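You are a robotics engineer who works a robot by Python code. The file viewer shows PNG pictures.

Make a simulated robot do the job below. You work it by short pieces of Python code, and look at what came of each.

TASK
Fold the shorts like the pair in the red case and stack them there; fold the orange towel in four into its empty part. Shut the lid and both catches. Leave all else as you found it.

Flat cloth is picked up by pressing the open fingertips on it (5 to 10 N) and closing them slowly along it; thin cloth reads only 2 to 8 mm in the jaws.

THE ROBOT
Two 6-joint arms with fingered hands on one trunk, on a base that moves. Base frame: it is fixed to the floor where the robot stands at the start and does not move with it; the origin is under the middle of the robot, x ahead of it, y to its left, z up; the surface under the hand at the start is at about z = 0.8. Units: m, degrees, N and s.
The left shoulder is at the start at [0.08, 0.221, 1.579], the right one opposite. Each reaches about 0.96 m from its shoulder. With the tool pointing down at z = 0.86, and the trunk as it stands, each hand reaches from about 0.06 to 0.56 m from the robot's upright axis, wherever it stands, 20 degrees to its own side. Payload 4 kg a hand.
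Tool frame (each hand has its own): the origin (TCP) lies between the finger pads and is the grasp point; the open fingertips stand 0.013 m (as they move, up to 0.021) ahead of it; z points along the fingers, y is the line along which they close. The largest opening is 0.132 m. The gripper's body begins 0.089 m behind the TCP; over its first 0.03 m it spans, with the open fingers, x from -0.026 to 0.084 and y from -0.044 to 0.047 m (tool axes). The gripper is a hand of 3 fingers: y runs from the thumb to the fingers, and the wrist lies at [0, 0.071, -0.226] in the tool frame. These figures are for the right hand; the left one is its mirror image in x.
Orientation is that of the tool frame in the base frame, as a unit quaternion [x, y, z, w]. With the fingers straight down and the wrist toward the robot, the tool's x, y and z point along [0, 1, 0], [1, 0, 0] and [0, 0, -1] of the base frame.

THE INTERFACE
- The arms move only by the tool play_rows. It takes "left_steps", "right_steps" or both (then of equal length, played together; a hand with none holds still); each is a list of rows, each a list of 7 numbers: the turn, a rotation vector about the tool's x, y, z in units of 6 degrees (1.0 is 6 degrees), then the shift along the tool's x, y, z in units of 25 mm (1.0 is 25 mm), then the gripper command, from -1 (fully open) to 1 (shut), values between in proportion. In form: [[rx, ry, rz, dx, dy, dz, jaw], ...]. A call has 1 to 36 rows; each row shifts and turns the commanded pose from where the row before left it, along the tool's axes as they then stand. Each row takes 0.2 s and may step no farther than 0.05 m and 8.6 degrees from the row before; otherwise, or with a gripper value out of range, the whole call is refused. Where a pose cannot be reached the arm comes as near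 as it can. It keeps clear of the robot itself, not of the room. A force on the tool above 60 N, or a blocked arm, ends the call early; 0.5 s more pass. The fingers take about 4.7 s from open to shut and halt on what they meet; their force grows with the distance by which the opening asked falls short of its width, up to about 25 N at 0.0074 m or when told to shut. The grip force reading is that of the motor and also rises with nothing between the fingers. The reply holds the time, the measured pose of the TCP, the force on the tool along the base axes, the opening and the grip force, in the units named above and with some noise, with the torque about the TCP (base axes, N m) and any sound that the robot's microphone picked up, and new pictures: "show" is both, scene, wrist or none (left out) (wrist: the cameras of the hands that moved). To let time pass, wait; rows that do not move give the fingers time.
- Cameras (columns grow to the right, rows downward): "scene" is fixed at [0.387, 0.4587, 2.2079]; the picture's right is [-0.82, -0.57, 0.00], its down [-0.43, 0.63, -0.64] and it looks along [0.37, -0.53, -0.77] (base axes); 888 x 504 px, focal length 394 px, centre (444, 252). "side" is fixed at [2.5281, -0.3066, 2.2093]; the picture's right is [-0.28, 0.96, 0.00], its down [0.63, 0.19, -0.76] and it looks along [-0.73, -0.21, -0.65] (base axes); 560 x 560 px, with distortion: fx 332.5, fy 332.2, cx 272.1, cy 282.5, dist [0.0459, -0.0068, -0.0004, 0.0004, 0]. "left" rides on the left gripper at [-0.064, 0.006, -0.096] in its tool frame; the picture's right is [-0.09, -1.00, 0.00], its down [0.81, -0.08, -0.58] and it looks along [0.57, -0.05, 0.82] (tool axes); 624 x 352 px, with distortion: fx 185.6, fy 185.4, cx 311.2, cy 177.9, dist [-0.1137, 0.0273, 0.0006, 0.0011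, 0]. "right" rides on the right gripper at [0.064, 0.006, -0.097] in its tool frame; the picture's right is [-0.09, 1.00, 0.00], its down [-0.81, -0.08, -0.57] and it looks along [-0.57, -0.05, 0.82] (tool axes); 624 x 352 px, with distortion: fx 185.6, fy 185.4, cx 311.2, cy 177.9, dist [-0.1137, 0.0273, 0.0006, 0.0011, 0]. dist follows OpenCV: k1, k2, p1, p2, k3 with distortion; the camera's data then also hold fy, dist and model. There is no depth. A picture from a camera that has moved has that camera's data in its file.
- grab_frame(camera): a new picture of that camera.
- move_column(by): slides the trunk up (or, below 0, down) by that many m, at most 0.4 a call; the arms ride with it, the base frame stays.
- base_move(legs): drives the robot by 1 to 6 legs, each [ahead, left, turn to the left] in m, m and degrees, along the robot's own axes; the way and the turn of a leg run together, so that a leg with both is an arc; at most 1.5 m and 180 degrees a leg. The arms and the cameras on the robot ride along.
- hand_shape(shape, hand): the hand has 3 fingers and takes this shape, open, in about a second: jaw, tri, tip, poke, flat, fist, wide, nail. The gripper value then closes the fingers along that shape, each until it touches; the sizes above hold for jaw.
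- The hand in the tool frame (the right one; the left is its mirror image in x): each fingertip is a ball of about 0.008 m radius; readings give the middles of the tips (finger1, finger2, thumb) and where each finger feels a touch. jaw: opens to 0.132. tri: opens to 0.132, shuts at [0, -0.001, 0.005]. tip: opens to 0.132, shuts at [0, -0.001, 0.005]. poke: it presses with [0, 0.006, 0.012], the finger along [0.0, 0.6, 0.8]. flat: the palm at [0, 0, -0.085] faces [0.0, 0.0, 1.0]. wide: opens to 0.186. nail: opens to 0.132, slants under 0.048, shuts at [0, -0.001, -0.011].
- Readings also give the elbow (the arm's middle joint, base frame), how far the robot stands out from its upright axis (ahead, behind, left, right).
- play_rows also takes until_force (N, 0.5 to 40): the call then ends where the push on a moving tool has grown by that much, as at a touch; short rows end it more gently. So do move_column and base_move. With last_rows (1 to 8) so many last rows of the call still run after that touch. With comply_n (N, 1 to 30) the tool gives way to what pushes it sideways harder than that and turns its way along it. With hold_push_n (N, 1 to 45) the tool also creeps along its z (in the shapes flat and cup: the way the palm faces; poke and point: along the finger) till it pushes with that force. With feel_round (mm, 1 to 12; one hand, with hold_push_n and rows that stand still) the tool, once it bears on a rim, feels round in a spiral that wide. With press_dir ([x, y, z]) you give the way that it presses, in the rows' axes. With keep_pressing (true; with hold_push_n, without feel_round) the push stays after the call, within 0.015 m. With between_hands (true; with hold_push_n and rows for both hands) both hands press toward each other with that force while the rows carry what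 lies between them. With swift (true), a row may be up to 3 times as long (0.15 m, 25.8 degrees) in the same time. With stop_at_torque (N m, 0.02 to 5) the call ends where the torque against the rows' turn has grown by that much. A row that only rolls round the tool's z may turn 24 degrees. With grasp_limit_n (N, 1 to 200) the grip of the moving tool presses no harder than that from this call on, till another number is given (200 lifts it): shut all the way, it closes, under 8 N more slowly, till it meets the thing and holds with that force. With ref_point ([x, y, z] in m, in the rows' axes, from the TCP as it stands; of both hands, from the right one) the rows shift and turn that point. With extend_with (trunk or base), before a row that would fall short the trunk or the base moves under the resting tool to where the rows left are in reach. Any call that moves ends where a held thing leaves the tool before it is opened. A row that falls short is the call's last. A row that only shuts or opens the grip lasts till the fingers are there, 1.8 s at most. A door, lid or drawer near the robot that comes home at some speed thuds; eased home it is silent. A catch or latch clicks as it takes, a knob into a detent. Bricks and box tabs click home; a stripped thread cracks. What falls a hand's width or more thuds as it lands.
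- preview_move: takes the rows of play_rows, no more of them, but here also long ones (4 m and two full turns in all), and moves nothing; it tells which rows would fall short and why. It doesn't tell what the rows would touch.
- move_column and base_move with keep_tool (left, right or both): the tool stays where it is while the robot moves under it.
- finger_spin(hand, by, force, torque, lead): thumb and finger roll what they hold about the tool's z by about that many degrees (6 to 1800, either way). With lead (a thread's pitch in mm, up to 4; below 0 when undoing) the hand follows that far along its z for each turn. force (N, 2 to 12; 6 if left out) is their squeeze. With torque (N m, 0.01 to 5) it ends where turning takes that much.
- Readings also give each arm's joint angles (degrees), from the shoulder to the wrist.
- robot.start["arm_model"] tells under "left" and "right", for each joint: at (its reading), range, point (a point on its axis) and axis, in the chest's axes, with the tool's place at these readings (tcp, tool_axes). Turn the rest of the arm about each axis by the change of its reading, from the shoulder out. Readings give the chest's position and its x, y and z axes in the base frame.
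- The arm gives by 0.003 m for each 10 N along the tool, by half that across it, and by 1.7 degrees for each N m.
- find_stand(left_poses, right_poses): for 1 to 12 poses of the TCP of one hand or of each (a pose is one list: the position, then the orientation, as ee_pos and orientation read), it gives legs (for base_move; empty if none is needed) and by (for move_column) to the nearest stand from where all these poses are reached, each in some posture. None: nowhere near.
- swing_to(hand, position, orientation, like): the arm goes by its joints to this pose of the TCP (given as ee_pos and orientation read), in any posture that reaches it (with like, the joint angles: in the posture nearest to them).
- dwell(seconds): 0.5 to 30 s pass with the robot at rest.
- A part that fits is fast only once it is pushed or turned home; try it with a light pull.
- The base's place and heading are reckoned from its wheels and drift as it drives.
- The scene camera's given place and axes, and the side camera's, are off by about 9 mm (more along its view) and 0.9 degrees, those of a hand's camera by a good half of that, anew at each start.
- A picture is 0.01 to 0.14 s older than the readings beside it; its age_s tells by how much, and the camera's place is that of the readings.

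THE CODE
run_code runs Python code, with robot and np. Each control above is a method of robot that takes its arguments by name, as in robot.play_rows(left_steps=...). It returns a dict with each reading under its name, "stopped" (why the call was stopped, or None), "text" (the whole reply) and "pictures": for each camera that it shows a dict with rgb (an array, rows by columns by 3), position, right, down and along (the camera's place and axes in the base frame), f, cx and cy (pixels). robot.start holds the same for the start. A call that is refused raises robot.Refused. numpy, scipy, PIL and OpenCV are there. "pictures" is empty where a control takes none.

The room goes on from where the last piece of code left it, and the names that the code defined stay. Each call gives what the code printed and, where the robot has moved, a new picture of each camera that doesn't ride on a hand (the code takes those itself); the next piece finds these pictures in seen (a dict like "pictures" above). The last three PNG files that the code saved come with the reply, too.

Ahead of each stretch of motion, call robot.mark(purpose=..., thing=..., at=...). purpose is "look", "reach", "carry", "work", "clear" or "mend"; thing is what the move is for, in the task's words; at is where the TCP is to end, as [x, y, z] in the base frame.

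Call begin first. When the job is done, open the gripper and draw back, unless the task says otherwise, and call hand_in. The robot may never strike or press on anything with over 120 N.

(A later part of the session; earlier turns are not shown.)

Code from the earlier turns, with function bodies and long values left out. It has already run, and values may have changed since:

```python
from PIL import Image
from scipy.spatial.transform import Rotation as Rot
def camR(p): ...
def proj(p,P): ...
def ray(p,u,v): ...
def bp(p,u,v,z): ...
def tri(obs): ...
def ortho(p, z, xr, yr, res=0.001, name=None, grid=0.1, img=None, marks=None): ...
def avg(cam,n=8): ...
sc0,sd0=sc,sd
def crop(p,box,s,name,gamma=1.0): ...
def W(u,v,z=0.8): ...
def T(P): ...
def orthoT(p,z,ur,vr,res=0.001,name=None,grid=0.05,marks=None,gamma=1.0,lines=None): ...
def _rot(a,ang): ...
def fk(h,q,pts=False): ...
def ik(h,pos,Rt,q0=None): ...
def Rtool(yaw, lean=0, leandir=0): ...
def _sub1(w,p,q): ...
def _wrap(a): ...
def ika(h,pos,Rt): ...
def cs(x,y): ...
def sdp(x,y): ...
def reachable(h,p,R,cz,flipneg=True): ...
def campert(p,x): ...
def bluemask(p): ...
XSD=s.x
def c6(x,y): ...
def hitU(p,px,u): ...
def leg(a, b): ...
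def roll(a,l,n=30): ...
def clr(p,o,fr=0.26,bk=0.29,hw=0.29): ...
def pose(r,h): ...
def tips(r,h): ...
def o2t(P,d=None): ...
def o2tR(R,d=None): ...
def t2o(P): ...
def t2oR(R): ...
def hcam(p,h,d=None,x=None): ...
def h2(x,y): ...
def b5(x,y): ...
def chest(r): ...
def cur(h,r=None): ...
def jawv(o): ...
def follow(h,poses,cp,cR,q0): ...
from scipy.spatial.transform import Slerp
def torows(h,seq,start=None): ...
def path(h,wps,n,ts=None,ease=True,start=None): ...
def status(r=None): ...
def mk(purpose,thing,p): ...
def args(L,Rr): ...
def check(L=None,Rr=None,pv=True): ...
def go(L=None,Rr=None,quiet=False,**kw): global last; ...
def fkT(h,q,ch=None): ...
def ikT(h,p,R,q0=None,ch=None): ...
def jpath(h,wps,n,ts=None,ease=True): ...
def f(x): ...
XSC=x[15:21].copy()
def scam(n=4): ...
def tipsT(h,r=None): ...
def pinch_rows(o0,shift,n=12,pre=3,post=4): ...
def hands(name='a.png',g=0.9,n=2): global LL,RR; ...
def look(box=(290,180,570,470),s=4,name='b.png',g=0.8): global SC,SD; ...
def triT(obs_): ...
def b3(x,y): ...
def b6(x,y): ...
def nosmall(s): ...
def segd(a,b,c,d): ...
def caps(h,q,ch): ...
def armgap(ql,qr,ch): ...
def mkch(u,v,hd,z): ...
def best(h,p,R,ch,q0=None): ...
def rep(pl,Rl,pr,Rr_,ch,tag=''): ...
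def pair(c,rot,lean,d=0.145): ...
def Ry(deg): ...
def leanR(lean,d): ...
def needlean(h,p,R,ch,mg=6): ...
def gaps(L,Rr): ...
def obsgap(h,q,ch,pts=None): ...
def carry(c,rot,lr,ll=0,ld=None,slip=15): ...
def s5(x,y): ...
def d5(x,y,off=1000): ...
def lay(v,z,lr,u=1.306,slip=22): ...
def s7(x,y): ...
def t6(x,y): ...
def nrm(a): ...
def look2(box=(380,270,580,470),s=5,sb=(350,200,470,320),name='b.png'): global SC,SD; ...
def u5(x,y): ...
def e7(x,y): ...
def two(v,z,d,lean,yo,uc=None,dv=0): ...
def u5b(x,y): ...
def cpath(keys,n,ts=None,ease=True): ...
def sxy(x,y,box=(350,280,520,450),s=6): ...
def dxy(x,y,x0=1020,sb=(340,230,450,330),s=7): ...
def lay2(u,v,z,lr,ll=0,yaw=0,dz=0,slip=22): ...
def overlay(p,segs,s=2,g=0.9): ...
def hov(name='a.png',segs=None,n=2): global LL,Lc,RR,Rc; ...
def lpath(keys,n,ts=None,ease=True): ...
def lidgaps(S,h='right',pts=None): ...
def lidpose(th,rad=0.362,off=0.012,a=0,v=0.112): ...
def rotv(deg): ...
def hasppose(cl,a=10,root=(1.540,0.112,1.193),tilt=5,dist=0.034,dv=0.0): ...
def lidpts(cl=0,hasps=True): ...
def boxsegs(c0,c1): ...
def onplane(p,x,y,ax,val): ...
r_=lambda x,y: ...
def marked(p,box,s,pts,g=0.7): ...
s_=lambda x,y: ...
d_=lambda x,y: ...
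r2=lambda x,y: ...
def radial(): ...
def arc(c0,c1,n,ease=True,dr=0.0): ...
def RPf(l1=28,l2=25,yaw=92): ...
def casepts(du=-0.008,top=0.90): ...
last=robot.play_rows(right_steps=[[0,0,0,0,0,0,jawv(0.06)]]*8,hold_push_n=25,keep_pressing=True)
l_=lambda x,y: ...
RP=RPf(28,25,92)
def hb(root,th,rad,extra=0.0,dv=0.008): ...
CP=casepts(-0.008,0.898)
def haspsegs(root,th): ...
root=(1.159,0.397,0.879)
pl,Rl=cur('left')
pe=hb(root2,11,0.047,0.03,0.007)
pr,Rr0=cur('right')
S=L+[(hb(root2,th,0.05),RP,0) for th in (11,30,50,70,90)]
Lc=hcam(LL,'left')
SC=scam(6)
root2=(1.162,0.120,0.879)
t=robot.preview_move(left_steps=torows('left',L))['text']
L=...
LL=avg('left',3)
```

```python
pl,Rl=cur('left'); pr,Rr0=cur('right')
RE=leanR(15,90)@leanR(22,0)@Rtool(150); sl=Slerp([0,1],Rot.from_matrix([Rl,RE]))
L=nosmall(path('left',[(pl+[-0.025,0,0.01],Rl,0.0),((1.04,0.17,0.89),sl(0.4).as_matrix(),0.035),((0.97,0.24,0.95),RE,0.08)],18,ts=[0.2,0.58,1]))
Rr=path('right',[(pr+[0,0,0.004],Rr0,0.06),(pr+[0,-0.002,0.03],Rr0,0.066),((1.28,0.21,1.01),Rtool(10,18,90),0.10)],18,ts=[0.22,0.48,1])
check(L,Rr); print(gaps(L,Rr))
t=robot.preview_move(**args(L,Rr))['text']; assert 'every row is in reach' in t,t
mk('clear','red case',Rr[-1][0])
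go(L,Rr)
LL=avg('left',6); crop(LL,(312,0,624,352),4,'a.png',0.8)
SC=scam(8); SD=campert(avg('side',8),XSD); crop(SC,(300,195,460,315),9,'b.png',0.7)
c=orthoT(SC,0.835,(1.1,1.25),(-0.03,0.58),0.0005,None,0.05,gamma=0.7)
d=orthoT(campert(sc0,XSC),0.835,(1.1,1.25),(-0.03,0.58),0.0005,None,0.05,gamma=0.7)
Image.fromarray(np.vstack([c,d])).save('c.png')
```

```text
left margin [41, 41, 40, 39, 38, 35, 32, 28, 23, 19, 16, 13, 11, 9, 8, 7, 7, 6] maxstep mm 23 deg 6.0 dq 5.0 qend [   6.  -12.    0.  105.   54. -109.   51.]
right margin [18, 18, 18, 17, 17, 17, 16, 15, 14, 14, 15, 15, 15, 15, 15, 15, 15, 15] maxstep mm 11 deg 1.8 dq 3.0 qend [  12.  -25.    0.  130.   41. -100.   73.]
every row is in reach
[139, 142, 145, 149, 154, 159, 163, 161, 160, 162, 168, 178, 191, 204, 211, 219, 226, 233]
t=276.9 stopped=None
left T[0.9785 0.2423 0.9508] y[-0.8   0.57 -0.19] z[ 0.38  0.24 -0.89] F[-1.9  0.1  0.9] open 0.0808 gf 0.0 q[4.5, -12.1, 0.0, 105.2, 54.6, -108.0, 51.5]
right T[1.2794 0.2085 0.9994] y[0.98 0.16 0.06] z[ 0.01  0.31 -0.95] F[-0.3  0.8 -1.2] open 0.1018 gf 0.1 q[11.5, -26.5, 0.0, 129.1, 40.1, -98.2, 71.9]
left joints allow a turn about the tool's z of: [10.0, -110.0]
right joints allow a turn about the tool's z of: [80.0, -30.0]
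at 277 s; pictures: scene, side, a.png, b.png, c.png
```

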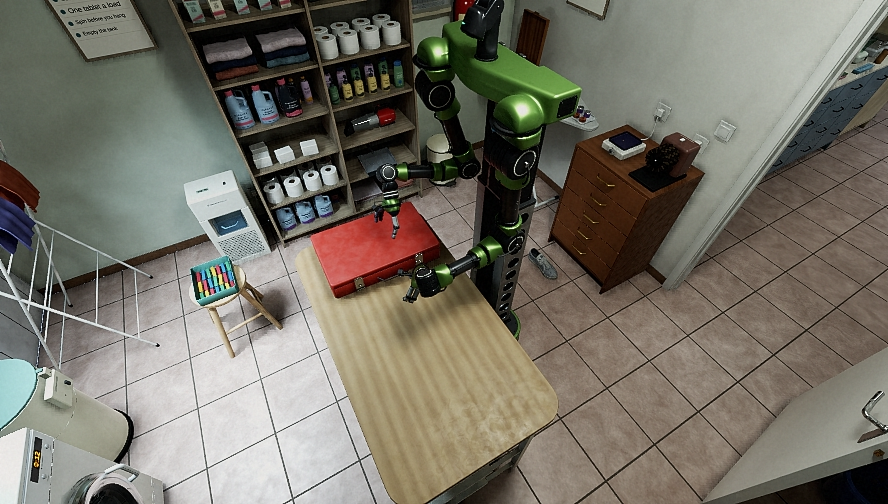

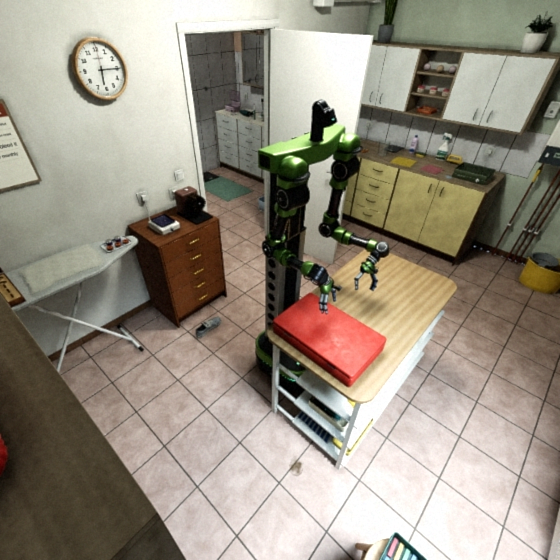

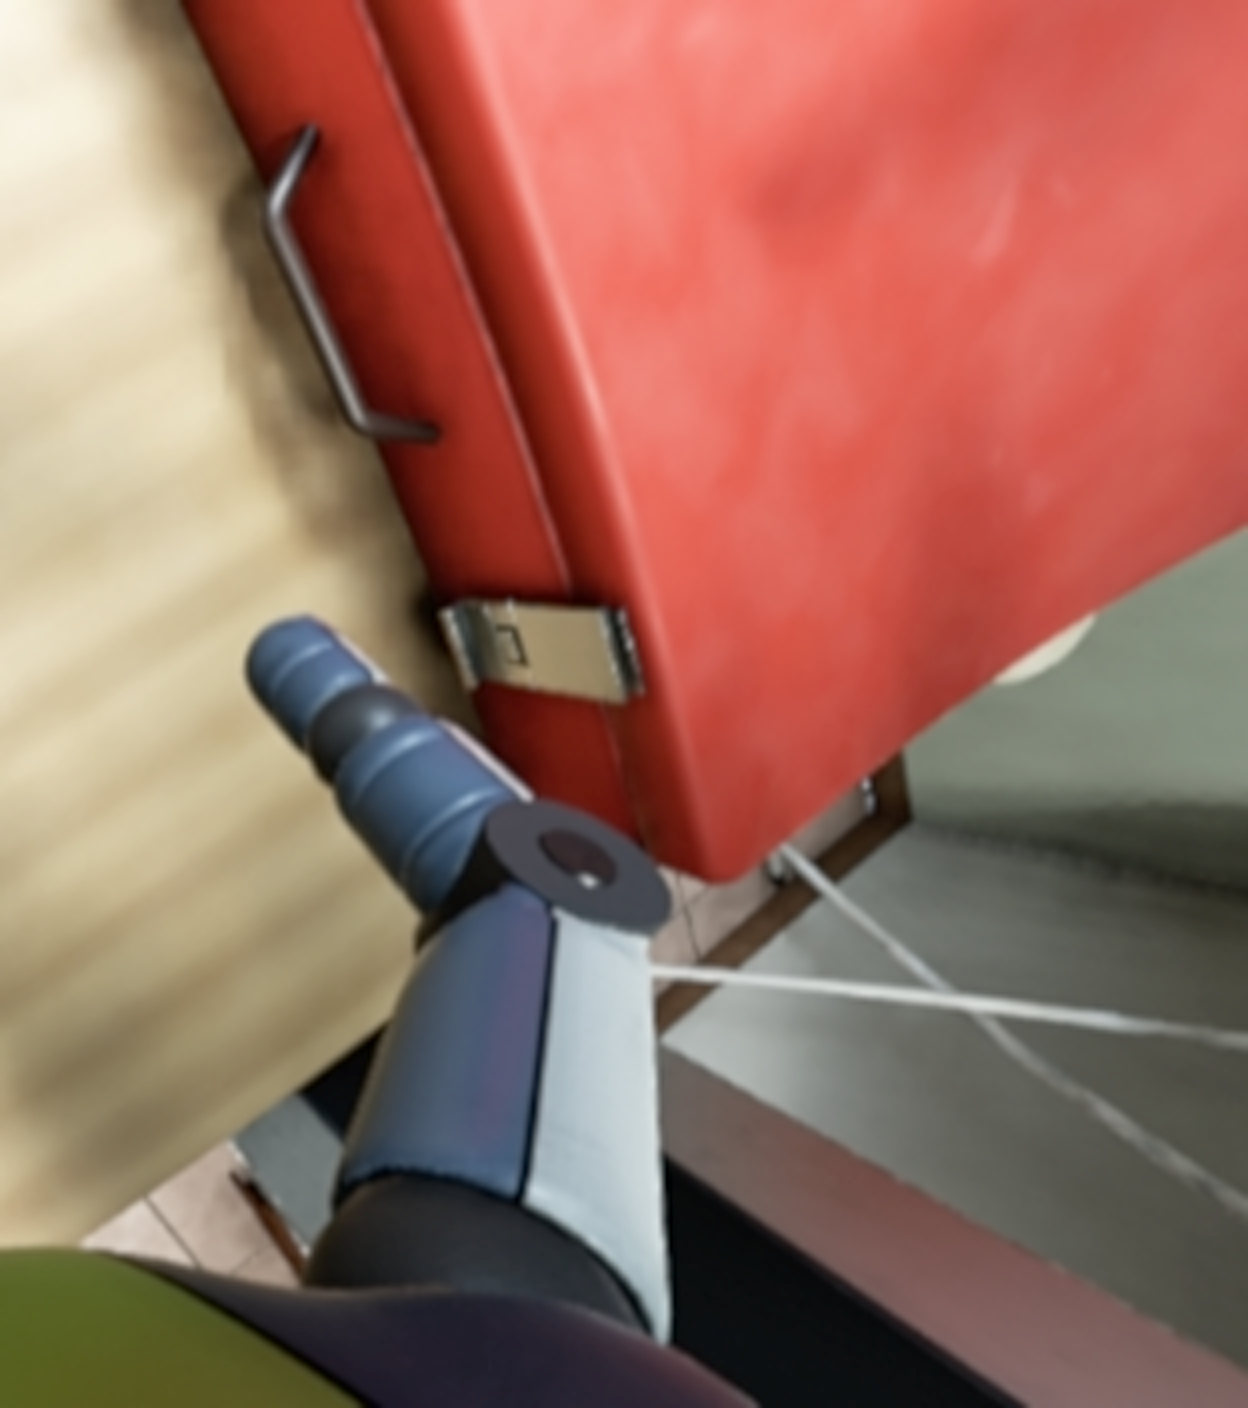

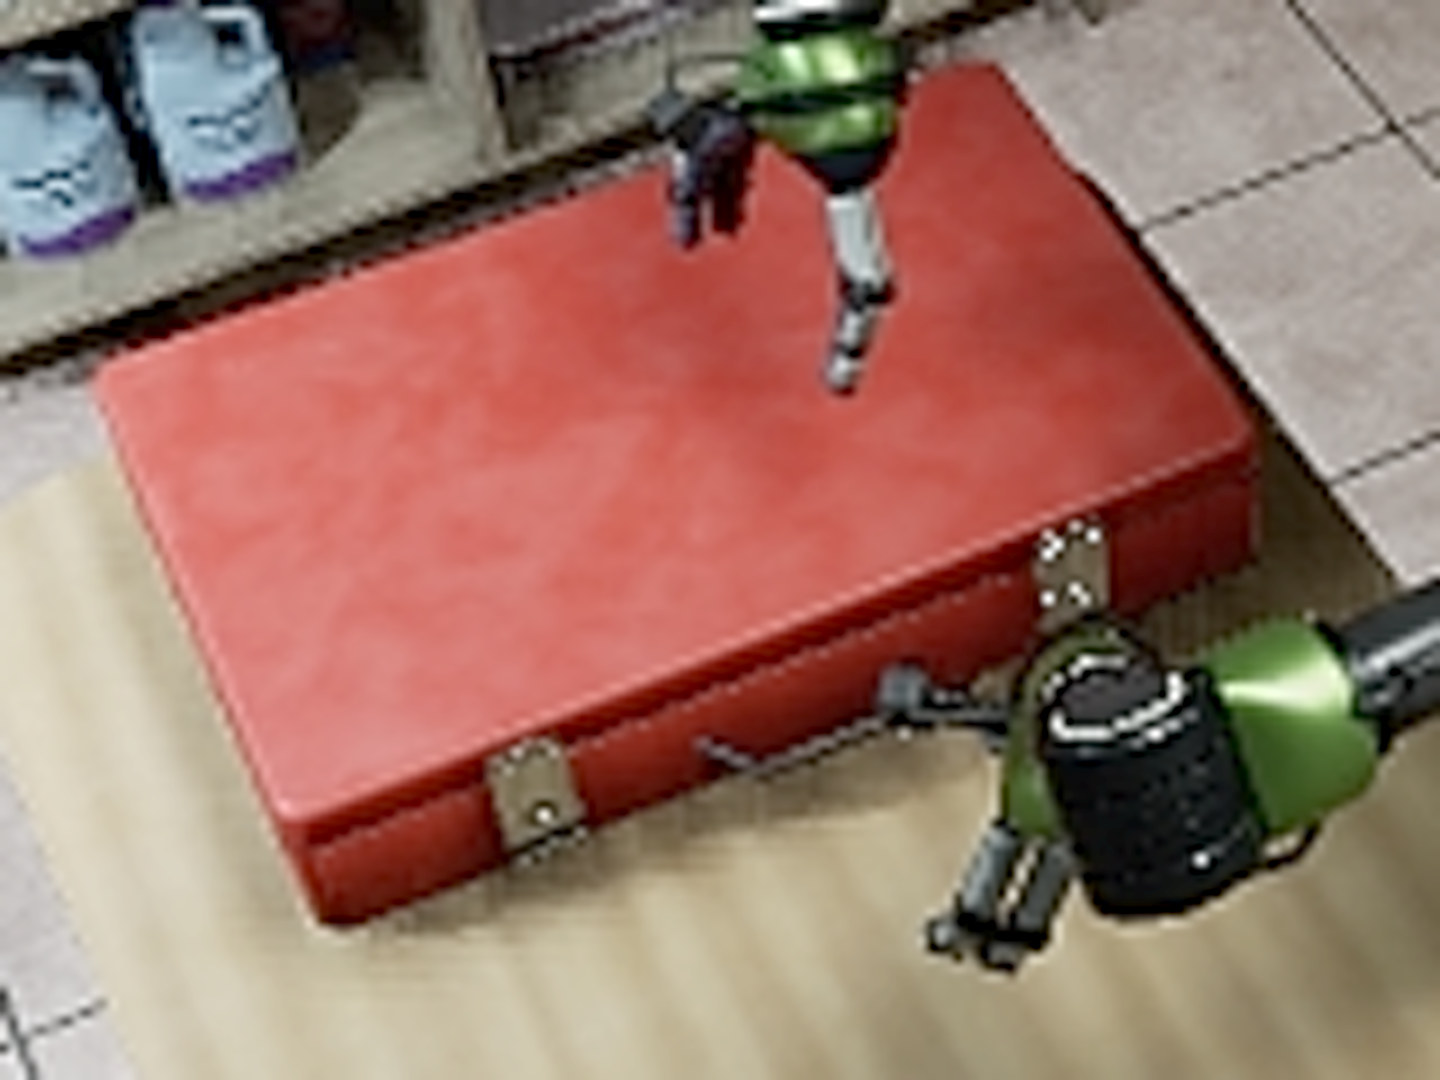

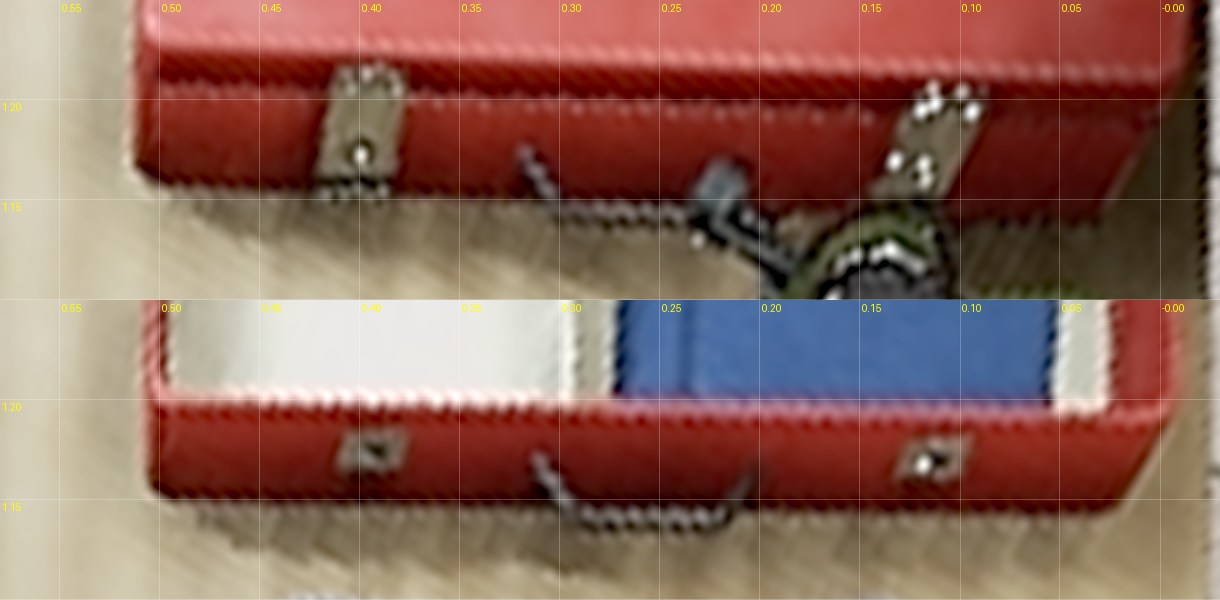

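```python
A=np.vstack([np.asarray(sc0['rgb']),np.asarray(SC['rgb'])]); Image.fromarray(A.astype(np.uint8)).resize((1332,1512),Image.BICUBIC).save('a.png')
B_=np.hstack([np.asarray(sd0['rgb']),np.asarray(SD['rgb'])]); Image.fromarray(B_.astype(np.uint8)).resize((1904,952),Image.BICUBIC).save('b.png')
```

```text
at 277 s; pictures: a.png, b.png
```

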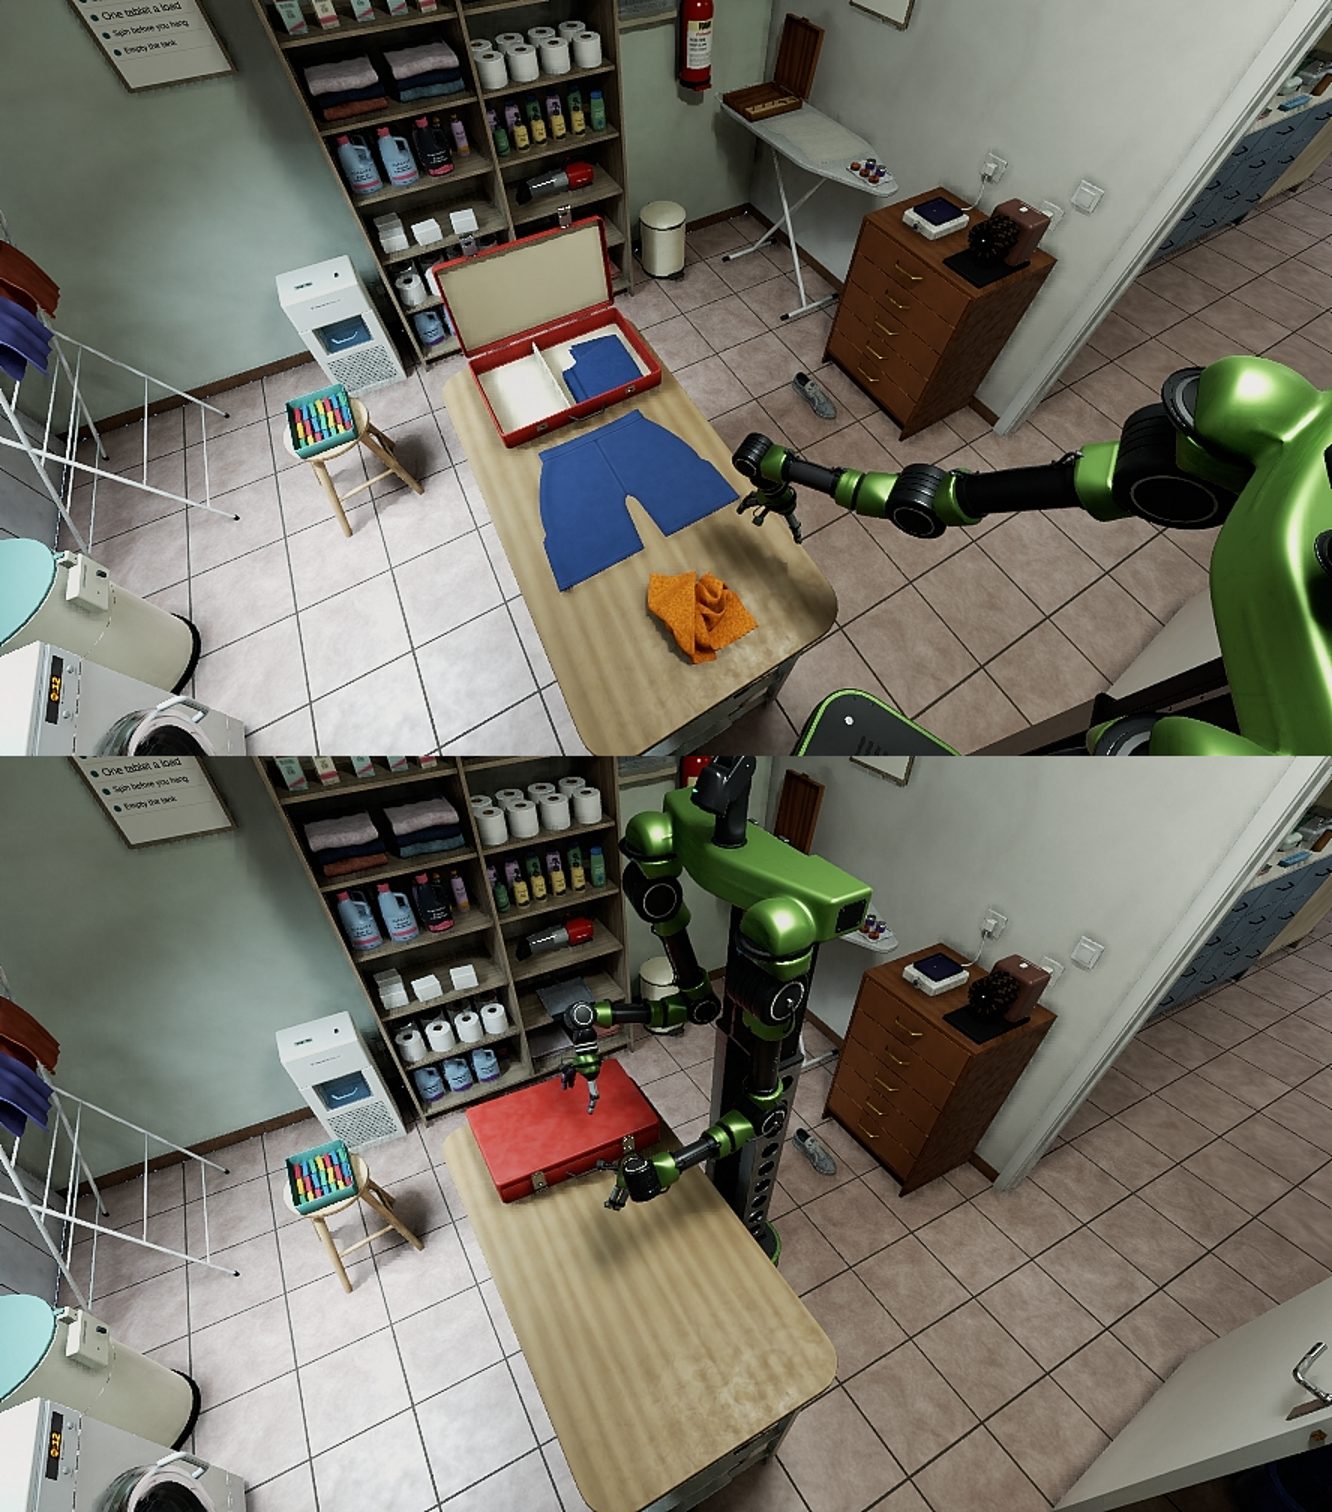

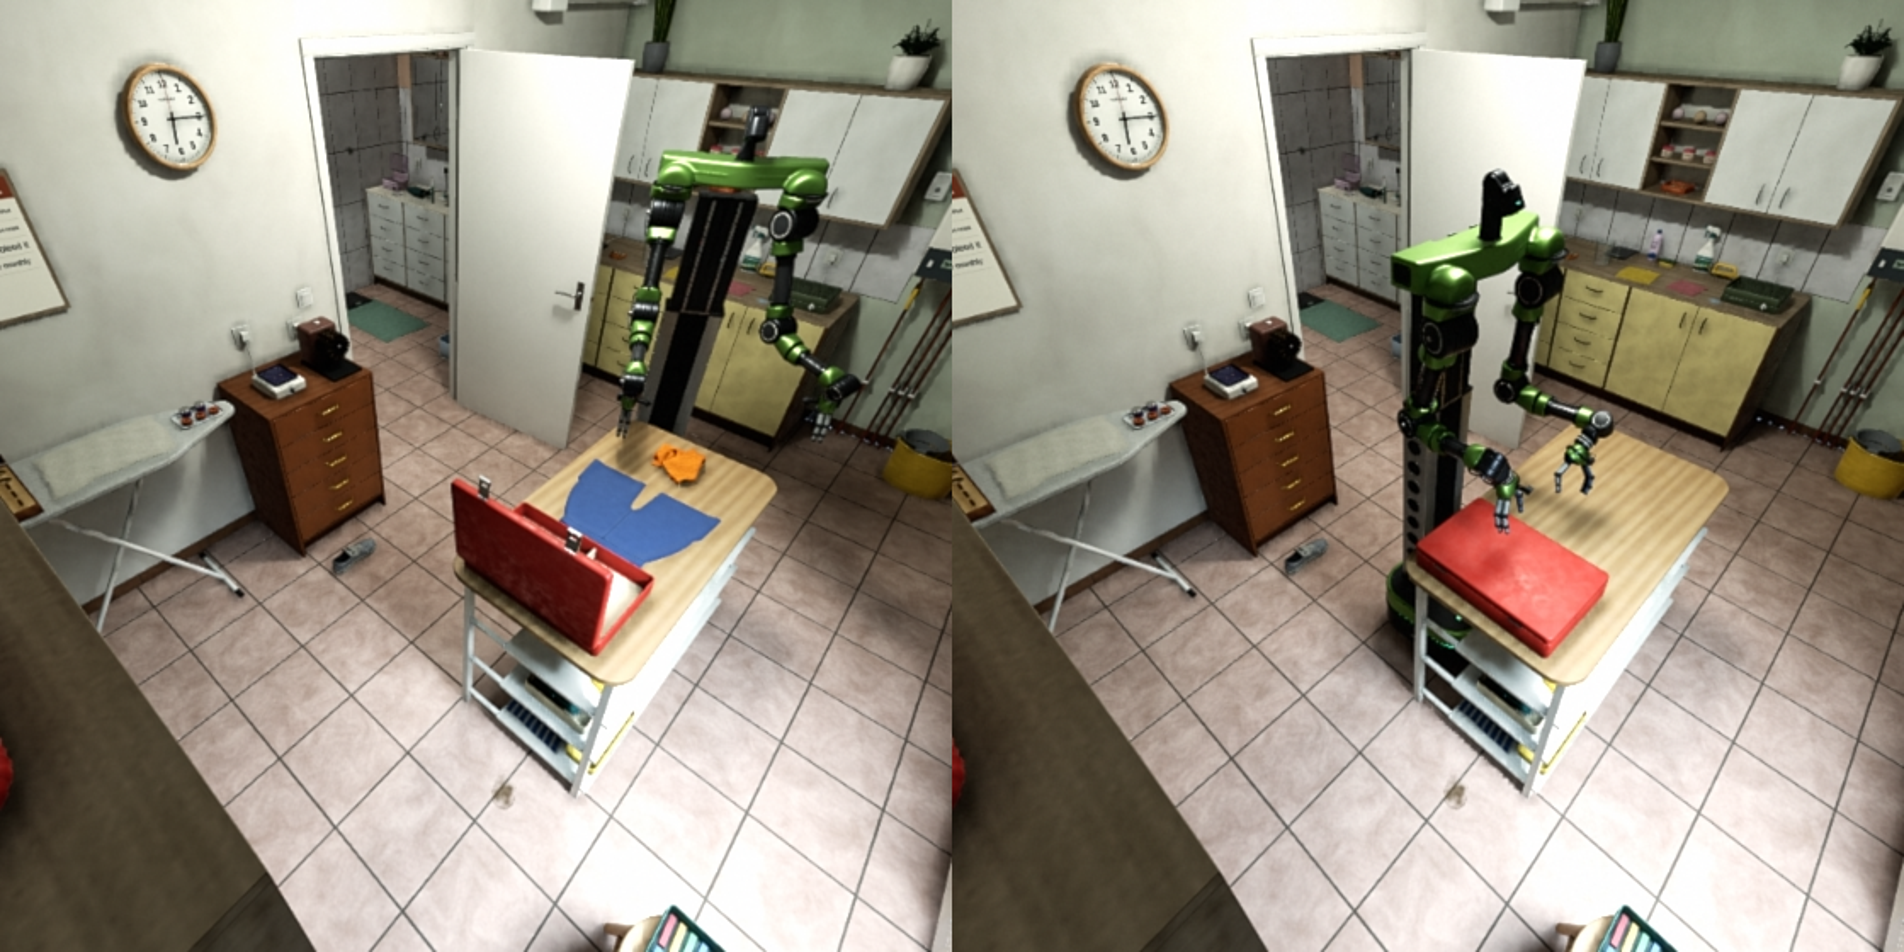

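Request:
hand_in()

```text
Handed in.
```

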